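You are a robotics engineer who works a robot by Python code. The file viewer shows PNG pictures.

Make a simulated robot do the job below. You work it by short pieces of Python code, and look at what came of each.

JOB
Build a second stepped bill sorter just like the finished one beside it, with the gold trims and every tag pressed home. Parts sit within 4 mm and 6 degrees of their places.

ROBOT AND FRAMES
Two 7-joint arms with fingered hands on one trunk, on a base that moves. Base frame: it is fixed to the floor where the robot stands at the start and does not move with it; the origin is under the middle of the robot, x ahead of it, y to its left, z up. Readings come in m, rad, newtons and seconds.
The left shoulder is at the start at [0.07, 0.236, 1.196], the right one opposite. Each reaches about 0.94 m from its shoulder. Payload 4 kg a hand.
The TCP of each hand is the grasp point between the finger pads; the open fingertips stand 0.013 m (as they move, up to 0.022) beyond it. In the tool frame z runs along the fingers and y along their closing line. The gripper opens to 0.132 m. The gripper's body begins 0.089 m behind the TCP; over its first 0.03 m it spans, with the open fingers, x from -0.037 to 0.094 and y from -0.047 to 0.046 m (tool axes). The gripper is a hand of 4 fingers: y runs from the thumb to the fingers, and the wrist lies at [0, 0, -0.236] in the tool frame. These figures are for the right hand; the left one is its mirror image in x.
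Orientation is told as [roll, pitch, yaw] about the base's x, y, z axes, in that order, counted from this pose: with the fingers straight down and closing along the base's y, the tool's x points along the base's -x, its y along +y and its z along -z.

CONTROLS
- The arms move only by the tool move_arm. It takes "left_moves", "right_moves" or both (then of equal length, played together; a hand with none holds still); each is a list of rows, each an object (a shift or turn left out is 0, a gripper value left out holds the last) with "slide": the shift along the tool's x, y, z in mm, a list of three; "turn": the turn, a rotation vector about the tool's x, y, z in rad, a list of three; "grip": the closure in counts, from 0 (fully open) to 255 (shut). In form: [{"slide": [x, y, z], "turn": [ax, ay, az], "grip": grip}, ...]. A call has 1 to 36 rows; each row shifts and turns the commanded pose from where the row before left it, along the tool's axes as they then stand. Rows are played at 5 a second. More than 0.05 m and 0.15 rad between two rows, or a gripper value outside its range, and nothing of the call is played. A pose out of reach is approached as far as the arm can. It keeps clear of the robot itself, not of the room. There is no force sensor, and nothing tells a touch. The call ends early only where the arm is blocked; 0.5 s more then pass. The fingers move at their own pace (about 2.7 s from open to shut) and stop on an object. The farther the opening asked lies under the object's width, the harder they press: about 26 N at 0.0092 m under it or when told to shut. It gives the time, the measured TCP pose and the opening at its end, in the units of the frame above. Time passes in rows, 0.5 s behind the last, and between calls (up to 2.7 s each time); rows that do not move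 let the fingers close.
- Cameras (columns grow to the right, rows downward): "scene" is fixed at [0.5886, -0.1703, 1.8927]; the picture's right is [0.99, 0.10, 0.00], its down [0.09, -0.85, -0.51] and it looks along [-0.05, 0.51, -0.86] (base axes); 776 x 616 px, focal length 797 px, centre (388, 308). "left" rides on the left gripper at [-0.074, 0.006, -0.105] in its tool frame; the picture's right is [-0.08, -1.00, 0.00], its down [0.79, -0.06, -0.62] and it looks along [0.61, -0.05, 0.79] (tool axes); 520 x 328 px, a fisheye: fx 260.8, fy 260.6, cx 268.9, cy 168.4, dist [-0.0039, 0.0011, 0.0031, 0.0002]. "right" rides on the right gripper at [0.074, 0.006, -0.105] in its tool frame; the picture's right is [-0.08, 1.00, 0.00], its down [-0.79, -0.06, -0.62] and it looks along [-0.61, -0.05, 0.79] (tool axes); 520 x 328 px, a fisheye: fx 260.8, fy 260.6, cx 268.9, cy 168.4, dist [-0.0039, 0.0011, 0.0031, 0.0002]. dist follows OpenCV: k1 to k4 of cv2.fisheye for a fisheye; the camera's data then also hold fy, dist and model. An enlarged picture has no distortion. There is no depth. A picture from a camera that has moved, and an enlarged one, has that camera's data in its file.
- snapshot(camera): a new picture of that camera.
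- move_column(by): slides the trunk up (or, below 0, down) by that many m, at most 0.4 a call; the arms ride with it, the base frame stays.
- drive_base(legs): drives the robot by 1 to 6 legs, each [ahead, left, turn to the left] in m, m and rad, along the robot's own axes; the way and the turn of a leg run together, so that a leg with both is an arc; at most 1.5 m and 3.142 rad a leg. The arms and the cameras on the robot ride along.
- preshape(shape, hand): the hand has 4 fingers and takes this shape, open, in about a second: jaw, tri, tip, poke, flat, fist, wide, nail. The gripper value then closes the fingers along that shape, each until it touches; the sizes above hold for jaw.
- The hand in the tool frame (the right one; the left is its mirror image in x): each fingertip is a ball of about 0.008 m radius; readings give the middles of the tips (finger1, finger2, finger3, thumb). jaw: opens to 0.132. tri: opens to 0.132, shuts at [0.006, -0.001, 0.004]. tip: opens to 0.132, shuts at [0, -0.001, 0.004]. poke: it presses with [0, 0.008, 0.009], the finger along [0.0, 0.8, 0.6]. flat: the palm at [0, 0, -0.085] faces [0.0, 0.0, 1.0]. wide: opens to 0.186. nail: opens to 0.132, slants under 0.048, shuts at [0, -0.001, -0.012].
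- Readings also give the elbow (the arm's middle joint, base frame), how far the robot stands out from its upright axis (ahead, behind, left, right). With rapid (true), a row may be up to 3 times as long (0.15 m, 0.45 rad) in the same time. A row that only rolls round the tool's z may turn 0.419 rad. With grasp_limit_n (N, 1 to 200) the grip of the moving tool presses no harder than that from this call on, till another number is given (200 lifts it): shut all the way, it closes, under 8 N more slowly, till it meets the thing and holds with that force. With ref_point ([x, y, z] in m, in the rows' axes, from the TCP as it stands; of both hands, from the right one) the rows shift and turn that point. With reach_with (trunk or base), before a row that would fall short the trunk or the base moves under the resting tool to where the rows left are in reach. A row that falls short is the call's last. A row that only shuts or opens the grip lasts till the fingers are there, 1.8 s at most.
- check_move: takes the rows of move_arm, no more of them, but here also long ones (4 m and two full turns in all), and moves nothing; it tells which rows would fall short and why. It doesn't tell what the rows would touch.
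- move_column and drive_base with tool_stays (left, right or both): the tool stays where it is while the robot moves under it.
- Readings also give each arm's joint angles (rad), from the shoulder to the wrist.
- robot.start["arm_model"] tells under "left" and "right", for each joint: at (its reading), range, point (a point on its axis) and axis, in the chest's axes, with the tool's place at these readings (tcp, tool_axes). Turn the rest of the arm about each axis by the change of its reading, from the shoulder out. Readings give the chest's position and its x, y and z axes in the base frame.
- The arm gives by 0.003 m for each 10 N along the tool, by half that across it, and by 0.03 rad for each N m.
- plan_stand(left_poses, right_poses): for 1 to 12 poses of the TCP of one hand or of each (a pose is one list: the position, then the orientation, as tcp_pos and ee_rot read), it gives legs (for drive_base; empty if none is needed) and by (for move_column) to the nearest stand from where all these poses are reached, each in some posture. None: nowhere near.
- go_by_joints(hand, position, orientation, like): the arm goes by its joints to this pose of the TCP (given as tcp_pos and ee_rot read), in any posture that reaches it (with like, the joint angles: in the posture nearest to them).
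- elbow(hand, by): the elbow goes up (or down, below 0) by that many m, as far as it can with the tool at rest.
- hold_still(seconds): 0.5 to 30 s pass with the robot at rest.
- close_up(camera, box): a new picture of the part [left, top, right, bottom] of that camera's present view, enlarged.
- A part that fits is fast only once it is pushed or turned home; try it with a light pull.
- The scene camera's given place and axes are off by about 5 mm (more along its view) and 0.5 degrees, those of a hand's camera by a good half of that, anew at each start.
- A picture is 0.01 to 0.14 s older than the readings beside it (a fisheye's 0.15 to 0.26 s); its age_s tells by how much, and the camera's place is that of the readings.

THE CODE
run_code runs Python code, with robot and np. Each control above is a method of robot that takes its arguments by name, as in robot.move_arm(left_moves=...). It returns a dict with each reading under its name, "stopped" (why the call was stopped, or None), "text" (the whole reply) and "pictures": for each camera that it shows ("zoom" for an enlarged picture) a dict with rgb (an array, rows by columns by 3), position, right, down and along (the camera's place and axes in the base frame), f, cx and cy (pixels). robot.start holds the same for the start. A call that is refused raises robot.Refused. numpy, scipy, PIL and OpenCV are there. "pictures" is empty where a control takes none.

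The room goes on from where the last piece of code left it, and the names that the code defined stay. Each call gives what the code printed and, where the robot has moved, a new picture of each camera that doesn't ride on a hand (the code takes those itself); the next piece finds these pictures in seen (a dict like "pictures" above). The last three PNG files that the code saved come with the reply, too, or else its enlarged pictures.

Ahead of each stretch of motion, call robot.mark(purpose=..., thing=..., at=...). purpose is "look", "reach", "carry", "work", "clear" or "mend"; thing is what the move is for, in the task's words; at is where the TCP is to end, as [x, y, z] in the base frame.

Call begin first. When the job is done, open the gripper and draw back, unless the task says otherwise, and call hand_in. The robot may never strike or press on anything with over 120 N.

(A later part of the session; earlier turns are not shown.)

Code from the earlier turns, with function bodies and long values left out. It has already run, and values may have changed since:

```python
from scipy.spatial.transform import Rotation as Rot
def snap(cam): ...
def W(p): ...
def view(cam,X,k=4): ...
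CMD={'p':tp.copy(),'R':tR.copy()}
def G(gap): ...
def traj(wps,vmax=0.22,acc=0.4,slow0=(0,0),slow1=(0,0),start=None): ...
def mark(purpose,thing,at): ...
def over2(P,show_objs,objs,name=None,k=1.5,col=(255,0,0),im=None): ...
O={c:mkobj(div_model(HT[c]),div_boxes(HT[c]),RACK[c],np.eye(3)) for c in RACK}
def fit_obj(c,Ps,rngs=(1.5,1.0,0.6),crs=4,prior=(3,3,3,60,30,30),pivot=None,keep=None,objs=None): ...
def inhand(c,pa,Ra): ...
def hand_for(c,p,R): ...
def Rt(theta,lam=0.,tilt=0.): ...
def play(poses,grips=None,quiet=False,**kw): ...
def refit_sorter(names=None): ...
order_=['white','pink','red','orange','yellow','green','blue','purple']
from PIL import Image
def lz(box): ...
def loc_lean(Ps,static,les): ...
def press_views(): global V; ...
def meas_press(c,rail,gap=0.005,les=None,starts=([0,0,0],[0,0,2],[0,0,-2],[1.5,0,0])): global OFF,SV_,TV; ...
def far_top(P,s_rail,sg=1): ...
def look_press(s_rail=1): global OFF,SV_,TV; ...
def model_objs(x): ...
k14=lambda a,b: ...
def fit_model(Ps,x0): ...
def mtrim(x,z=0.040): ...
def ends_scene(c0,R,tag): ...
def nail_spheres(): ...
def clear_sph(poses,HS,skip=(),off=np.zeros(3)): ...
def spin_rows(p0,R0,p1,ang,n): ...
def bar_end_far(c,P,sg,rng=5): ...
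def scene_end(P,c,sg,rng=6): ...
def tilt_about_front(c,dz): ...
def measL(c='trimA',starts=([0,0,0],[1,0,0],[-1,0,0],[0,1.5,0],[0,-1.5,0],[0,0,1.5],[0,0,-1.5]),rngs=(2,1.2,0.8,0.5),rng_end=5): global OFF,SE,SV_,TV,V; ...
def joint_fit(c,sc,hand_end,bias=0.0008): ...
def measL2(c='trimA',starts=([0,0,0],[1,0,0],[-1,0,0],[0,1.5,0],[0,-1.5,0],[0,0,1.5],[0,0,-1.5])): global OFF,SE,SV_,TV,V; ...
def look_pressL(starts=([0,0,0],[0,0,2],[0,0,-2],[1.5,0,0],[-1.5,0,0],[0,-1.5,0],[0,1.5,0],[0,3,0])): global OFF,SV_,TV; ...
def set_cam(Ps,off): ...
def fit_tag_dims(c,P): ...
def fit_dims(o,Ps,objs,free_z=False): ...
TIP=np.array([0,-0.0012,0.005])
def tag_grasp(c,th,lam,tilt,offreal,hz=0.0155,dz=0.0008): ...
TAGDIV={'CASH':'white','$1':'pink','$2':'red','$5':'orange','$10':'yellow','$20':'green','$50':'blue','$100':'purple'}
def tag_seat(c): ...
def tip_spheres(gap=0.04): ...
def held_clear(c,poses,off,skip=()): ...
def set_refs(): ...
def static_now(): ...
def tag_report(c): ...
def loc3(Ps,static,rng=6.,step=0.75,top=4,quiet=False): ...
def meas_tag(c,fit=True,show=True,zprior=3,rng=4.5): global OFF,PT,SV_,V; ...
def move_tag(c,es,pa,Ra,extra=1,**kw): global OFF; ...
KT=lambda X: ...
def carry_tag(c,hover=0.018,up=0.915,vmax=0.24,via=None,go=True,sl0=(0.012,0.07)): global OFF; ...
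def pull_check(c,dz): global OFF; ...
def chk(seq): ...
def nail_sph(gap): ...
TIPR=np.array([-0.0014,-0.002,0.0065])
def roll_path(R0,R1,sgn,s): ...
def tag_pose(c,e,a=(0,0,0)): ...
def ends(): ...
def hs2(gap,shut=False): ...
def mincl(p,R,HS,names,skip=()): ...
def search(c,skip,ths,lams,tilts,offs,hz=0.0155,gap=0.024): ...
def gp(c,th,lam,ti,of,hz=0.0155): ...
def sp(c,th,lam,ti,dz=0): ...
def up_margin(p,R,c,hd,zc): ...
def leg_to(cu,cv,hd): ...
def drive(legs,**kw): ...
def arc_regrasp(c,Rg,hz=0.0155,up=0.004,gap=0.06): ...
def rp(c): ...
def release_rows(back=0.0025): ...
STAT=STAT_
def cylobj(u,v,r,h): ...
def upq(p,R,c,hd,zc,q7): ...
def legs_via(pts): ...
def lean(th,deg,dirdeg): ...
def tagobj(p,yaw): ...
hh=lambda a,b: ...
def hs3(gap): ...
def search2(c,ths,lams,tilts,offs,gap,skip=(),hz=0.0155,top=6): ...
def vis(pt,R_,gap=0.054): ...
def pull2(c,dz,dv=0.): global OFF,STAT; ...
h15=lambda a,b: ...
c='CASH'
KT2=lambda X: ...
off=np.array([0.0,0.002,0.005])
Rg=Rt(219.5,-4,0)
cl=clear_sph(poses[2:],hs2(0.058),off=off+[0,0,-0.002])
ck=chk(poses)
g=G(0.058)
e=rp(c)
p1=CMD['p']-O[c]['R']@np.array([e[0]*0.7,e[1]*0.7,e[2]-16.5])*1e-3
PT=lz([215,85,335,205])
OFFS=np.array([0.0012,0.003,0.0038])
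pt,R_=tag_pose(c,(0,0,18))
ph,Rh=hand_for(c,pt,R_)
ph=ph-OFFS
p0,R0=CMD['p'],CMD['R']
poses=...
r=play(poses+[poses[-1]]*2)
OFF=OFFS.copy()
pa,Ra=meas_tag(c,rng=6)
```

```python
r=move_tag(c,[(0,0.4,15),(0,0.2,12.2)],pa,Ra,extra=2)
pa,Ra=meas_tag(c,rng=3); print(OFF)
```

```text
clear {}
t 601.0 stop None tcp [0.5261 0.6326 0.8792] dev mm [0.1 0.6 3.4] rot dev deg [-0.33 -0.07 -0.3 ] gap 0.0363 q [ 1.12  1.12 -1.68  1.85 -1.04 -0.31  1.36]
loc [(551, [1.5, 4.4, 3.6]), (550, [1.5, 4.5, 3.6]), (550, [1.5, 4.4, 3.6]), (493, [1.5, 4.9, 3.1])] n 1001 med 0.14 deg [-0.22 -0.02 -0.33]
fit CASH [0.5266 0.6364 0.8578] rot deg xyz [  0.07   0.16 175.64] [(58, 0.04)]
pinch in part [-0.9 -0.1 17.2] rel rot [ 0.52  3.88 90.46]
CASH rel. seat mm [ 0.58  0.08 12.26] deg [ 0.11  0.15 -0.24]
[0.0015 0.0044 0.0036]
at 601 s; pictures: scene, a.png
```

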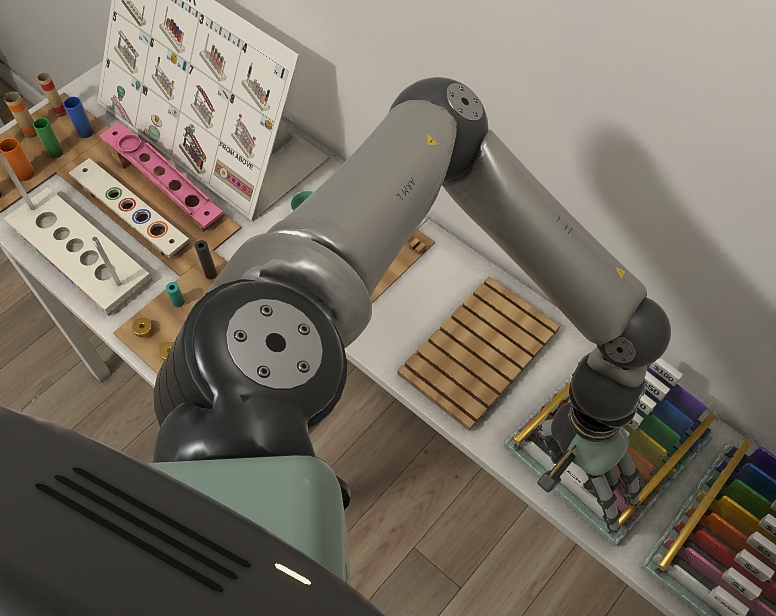

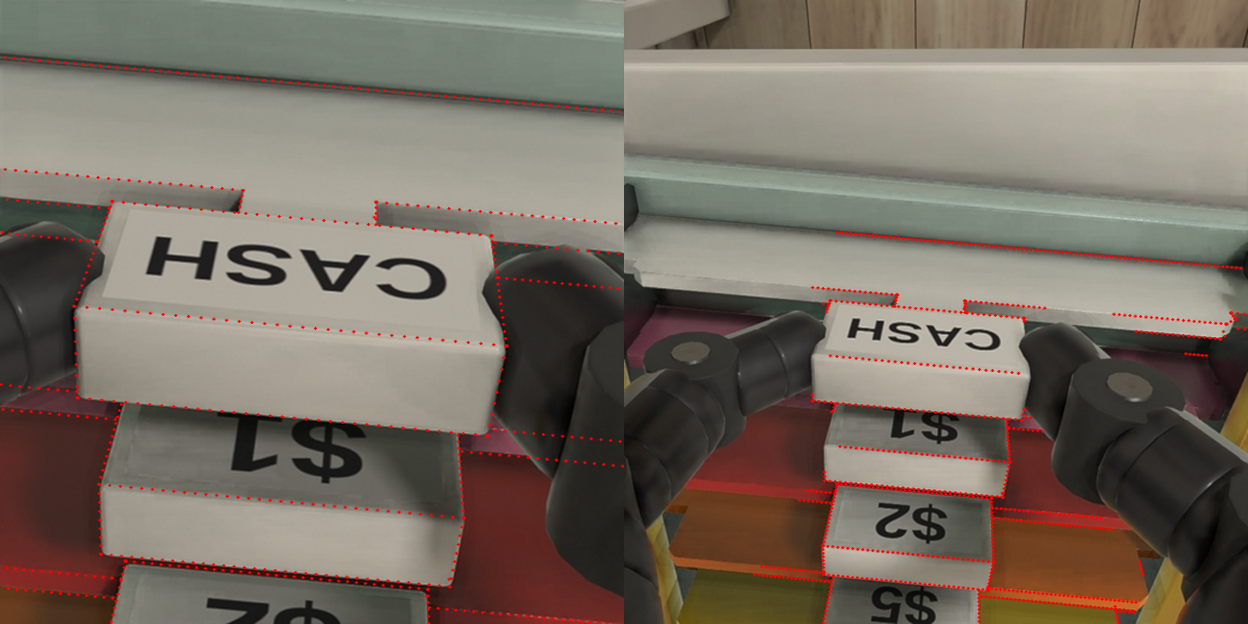

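```python
mark('work','CASH tag onto the white tab',hand_for(c,*tag_pose(c,(0,0,0)))[0]-OFF)
r=move_tag(c,[(0.1,0.2,11),(0.1,0.2,9.6),(0.1,0.2,8.2),(0.1,0.2,6.2)],pa,Ra,extra=2)
pa,Ra=meas_tag(c,rng=4.5); print(OFF)
```

```text
clear {}
t 602.3 stop None tcp [0.5252 0.6328 0.8739] dev mm [-0.3  0.7  4.1] rot dev deg [-0.25  0.12  0.03] gap 0.0363 q [ 1.11  1.11 -1.69  1.84 -1.03 -0.32  1.36]
loc [(540, [1.5, 4.2, 3.9]), (538, [1.6, 4.2, 3.9]), (525, [1.6, 4.3, 3.8]), (372, [-0.7, 4.0, 4.2])] n 911 med 0.13 deg [-0.12  0.19 -0.06]
fit CASH [0.5262 0.6365 0.8517] rot deg xyz [ -0.3   -0.15 176.11] [(47, 0.02)]
pinch in part [-0.9  0.  17.4] rel rot [ 0.54  3.14 90.43]
CASH rel. seat mm [0.1  0.14 6.24] deg [-0.27 -0.17  0.23]
[0.0015 0.0042 0.0039]
at 602 s; pictures: scene, a.png
```

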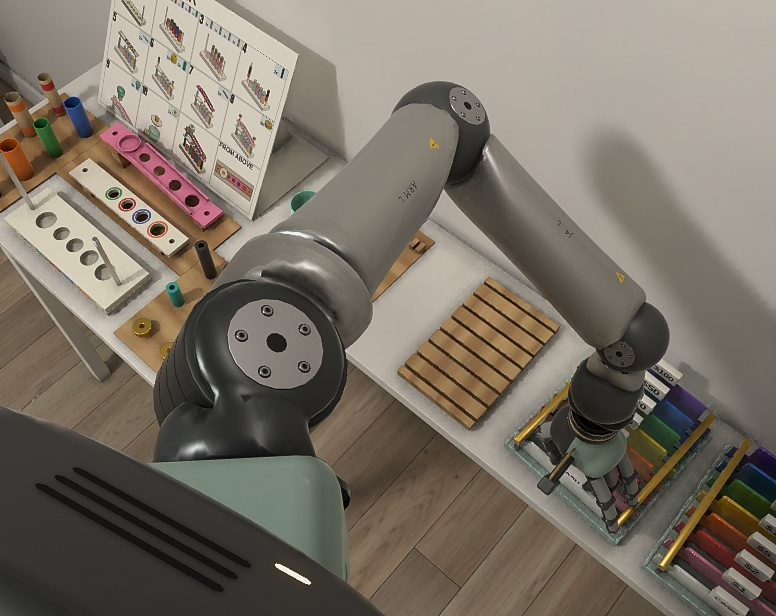

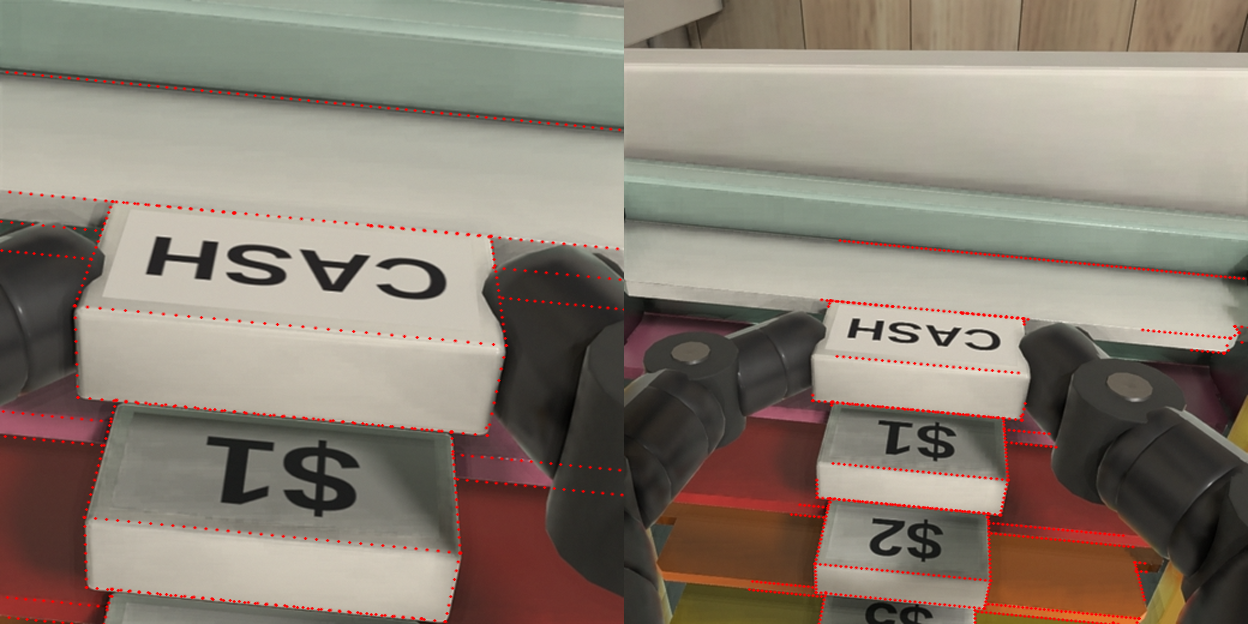

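```python
OFF0=OFF.copy(); p0,R0=CMD['p'].copy(),CMD['R']
r=play([(p0+[0,0,-z*1e-3],R0) for z in (2.7,5.7,8.7,11.5,14,14,14)]); print(r['left_fingertips'])
OFF=OFF0+[0,0,0.006]
pa,Ra=meas_tag(c,rng=4.5); print(OFF)
```

```text
t 603.9 stop None tcp [0.5264 0.6324 0.8646] dev mm [0.9 0.2 8.8] rot dev deg [-0.14  0.11  0.03] gap 0.0375 q [ 1.09  1.1  -1.69  1.82 -1.01 -0.32  1.35]
[[-0.0232, 0.0809, 0.003], [-0.0005, 0.0245, 0.0043], [0.0231, 0.0779, 0.0039], [-0.0002, -0.028, 0.0036]]
loc [(361, [1.8, 4.0, 9.6]), (360, [1.8, 4.0, 9.6]), (295, [1.7, 4.7, 8.8]), (250, [-0.6, 4.0, 9.8])] n 655 med 0.15 deg [ 0.02  0.19 -0.06]
fit CASH [0.5261 0.6364 0.8453] rot deg xyz [ -0.88  -0.08 176.12] [(51, 0.05)]
pinch in part [-1.2 -0.  15.6] rel rot [ 0.29  2.56 90.44]
CASH rel. seat mm [ 0.03  0.06 -0.22] deg [-0.84 -0.09  0.25]
[0.0018 0.004  0.0096]
at 604 s; pictures: scene, a.png
```

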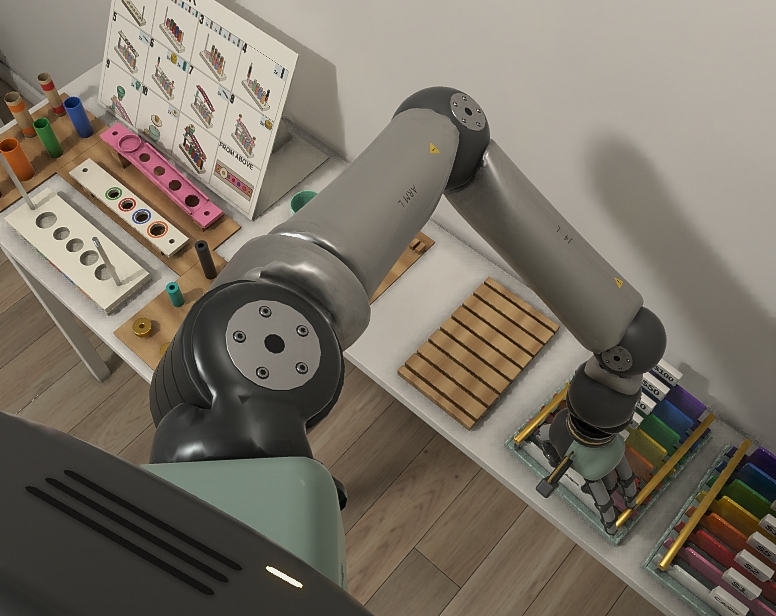

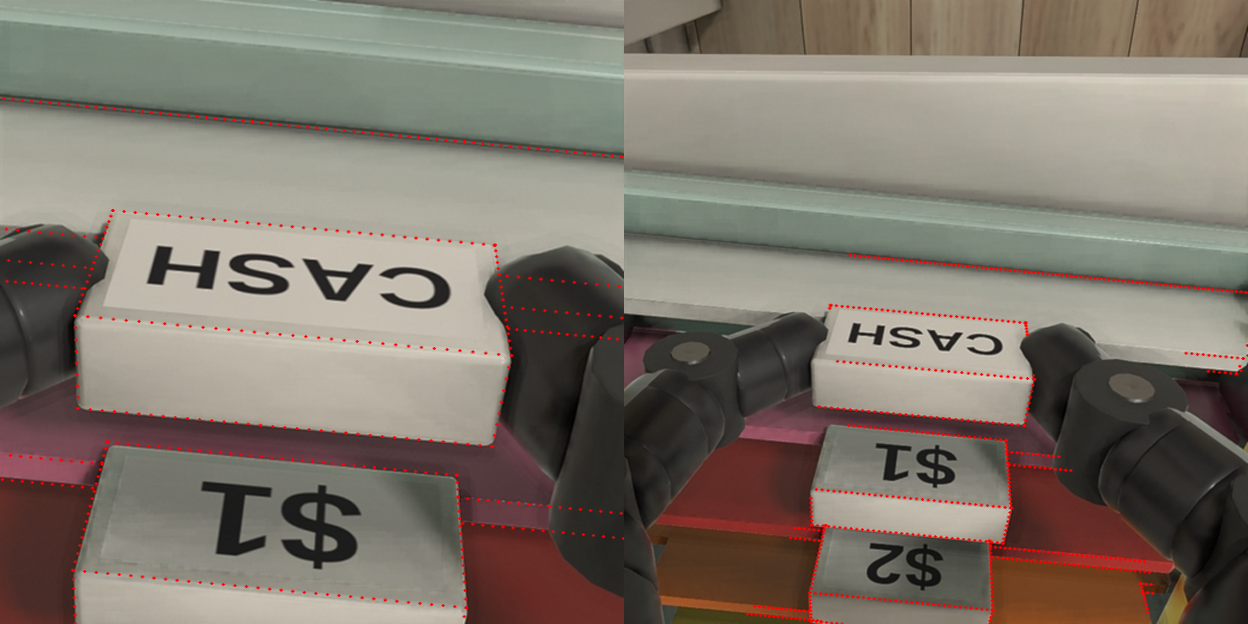

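```python
pa,Ra=pull2(c,0.0108)
```

```text
t 605.0 stop None tcp [0.5263 0.6315 0.8676] dev mm [ 0.8 -0.6  1. ] rot dev deg [-0.25  0.12  0.03] gap 0.0371 q [ 1.09  1.11 -1.68  1.83 -1.03 -0.32  1.35]
loc [(392, [1.5, 3.9, 2.3]), (389, [1.5, 3.8, 2.3]), (373, [1.5, 4.5, 1.4]), (360, [1.5, 4.4, 1.5])] n 679 med 0.14 deg [-0.19  0.08 -0.06]
fit CASH [0.526  0.6361 0.8475] rot deg xyz [ -1.02   0.07 176.02] [(47, 0.02)]
pinch in part [-1.  -0.2 16.8] rel rot [ 0.34  2.55 90.34]
CASH rel. seat mm [-0.04 -0.22  2.04] deg [-0.98  0.05  0.15]
OFF [0.0015 0.0039 0.0023] unloaded [0.0015 0.0042 0.0039]
fit white [0.526  0.6364 0.8037] rot deg xyz [ 0.12 -0.02 -4.1 ] [(2, 0.08), (11, 0.17)]
divider moved [-0.056  -0.0137  1.1972]
CASH rel. seat mm [ 0.02 -0.14  0.84] deg [-0.9   0.04  0.13]
at 605 s; pictures: scene, a.png
```

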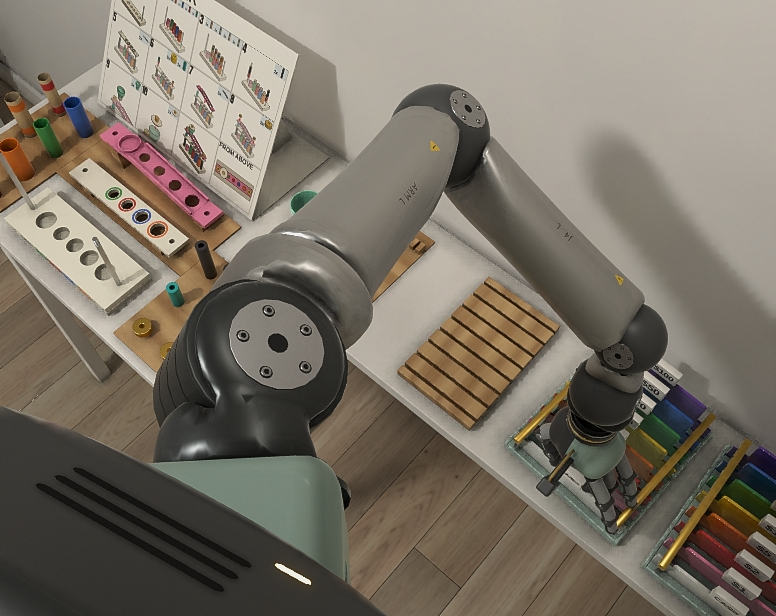

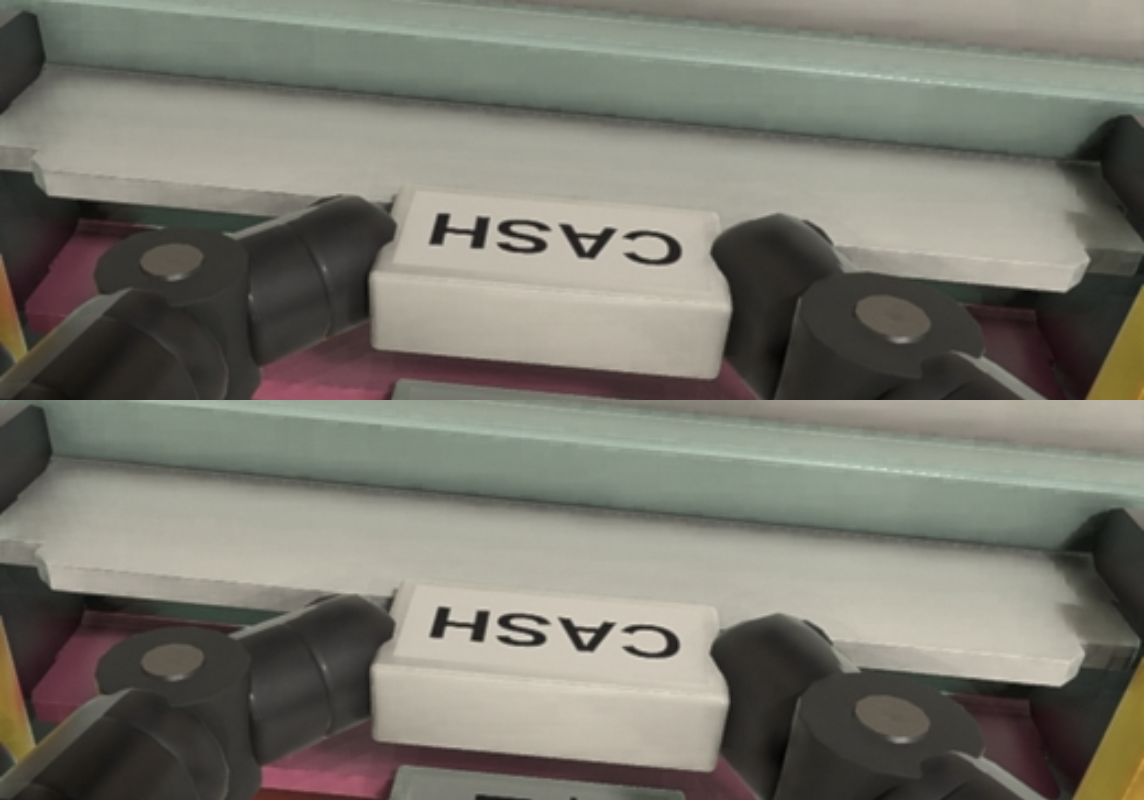

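```python
O[c]['p'],O[c]['R']=tag_seat(c); STAT.append(c)
pre=release_rows(0.0035); p0,R0=CMD['p'].copy(),CMD['R']
pe=np.array([0.30,0.63,0.985]); Re=Rt(266,-2,-10)
poses,fr=traj([(p0+[0,-0.003,0.06],R0,0.035),(pe,Re)],vmax=0.24,slow0=(0.012,0.08),start=pre[-1])
ck=chk(pre+poses); cl=clear_sph(poses,hs2(0.056),off=OFF0); print(len(poses),cl,clear_sph(poses[5:],hs2(0.132),off=OFF0),ck)
assert ck.startswith('every')
mark('clear','CASH tag',pe); g=G(0.056)
r=play(pre+poses,[None,g,g,g,g]+[g]*4+[0]*(len(poses)-4))
SA=view('scene',O['base']['p']+[0,0,0.04],2.6); Image.fromarray(SA['rgb']).save('a.png')
SB=view('scene',[0.74,0.727,0.84],2.6); Image.fromarray(SB['rgb']).save('b.png')
```

```text
9 {'CASH': 5.3} {} every row is in reach
t 608.3 stop None tcp [0.3003 0.6293 0.9867] dev mm [ 0.3 -0.7  1.7] rot dev deg [-0.15 -0.05 -0.11] gap 0.1292 q [ 1.16  1.93 -1.72  2.33 -0.94 -0.38  1.  ]
at 608 s; pictures: scene, a.png, b.png
```

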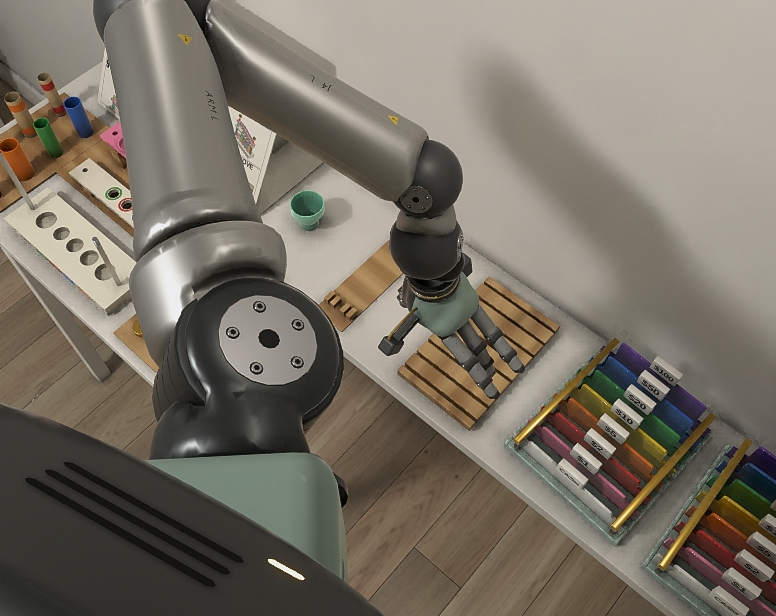

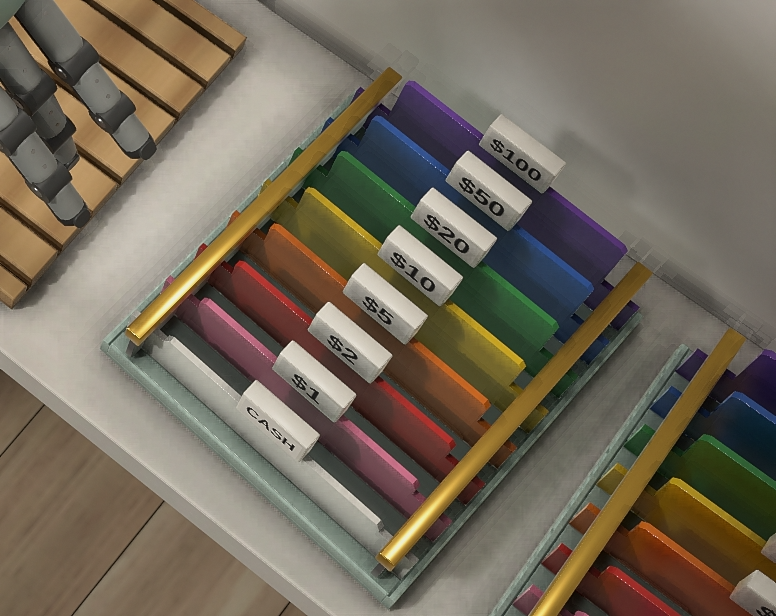

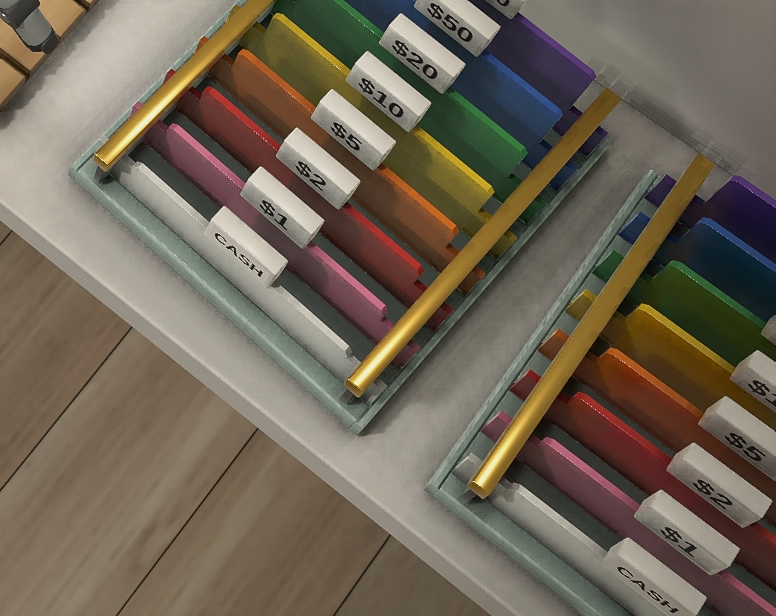

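```python
import io,contextlib
SV=refit_sorter()
for k in TAGDIV:
    o=O[k]; o['p'],o['R']=tag_seat(k); P=view('scene',o['p']+[0,0,0.011],6)
    with contextlib.redirect_stdout(io.StringIO()): fit_obj(k,[P],rngs=(1.0,0.6,0.4),crs=0,prior=(2,0.15,3,15,15,15),pivot=(0,0,0.0))
    tag_report(k)
for k in ('trimA','trimB'):
    o=O[k]; p0_,R0_=o['p'].copy(),o['R'].copy(); Ps=[view('scene',o['p']+o['R']@[s,0,0.005],6) for s in (-0.08,0,0.08)]
    with contextlib.redirect_stdout(io.StringIO()): fit_obj(k,Ps,rngs=(1.2,0.7,0.4),crs=0,prior=(2,0.4,3,10,15,5),pivot=(0,0,0.005))
    print(k,np.round(R0_.T@(o['p']-p0_)*1e3,2),np.round(Rot.from_matrix(R0_.T@o['R']).as_euler('xyz',degrees=True),2))
im=None
SA=view('scene',O['base']['p']+[0,0,0.04],2.9)
over2(SA,[O[k] for k in list(TAGDIV)+order_+['trimA','trimB']],O.values(),'a.png',k=1.6)
s0=np.asarray(robot.start['pictures']['scene']['rgb']); print(s0.shape); Image.fromarray(s0).save('b.png')
```

```text
white in slot [-0.24 -0.02  0.  ] [ 0.1  -0.01  0.09]
pink in slot [-0.21 -0.04  0.01] [-0.26 -0.01  0.03]
red in slot [-0.18 -0.02  0.02] [-0.28 -0.02  0.1 ]
orange in slot [-0.29  0.01  0.01] [-0.26  0.01 -0.01]
yellow in slot [-0.05 -0.02  0.03] [-0.3  -0.03  0.09]
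green in slot [-0.5  -0.02  0.01] [-0.09 -0.01  0.04]
blue in slot [-0.19 -0.02  0.01] [-0.18 -0.    0.09]
purple in slot [-0.19 -0.02 -0.  ] [-0.17 -0.02  0.13]
CASH rel. seat mm [-0.12  0.    0.78] deg [-0.1  -0.12  0.06]
$1 rel. seat mm [-0.14 -0.    0.84] deg [ 0.3  -0.16  0.01]
$2 rel. seat mm [-0.03  0.    0.75] deg [ 0.35 -0.17 -0.06]
$5 rel. seat mm [-0.07  0.    0.82] deg [ 0.34 -0.17  0.01]
$10 rel. seat mm [-0.18 -0.01  0.83] deg [ 0.37 -0.13 -0.17]
$20 rel. seat mm [-0.13 -0.    0.81] deg [ 0.22 -0.21  0.17]
$50 rel. seat mm [-0.04  0.    0.83] deg [ 0.31  0.03 -0.05]
$100 rel. seat mm [0.06 0.01 0.75] deg [0.34 0.02 0.4 ]
trimA [-0.01  0.12  0.28] [ 0.04 -0.36 -0.04]
trimB [-0.04 -0.    0.89] [ 0.03 -0.32 -0.02]
(616, 776, 3)
at 608 s; pictures: a.png, b.png
```

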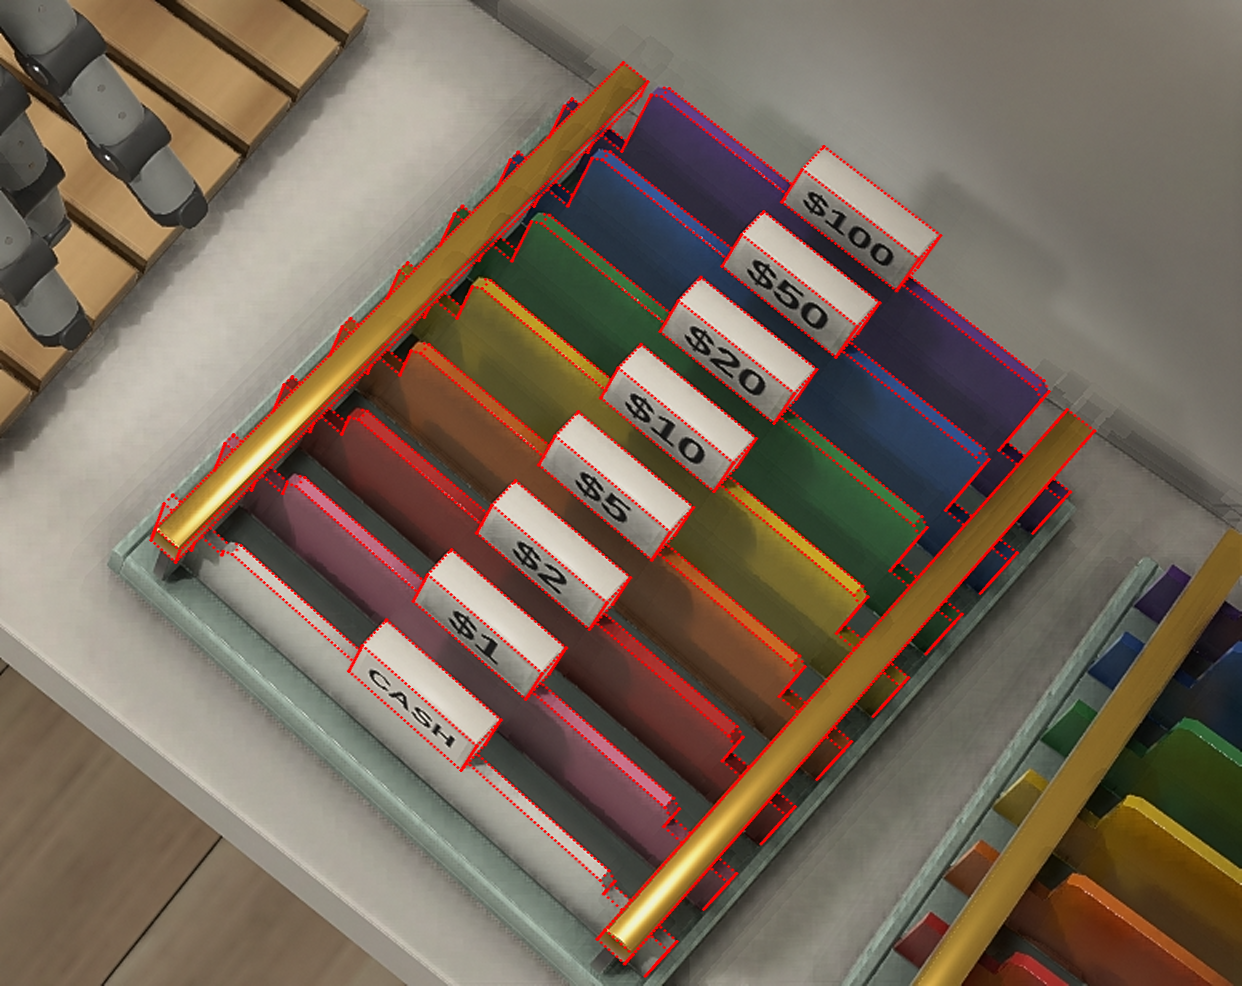

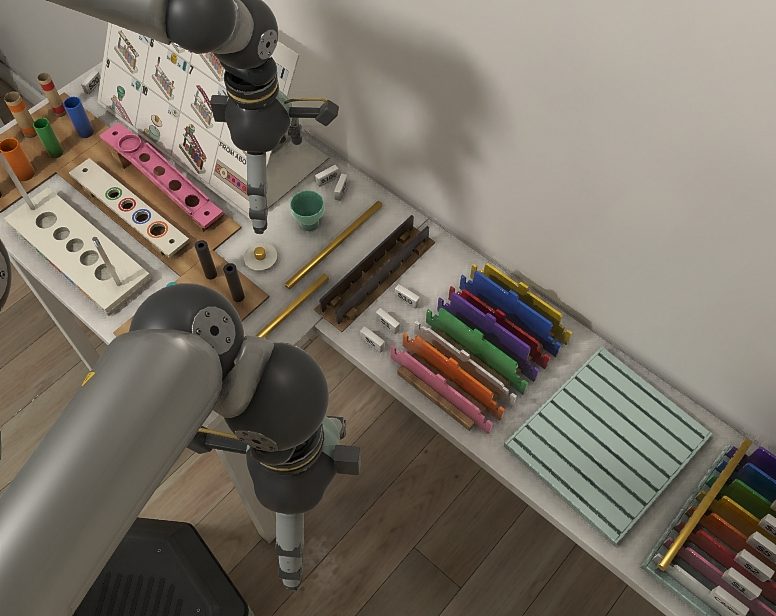

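```python
from PIL import Image
r = robot.snapshot(camera="scene")
Image.fromarray(r["pictures"]["scene"]["rgb"]).save("final_scene.png")
print(r["text"][:1500])
```

```text
taken
at 608 s; pictures: final_scene.png
```

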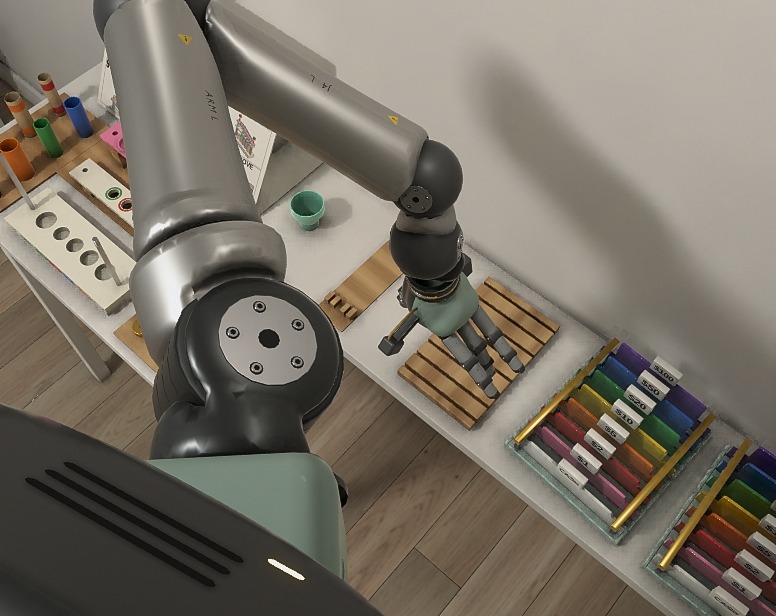

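Request:
hand_in()

```text
Handed in.
```

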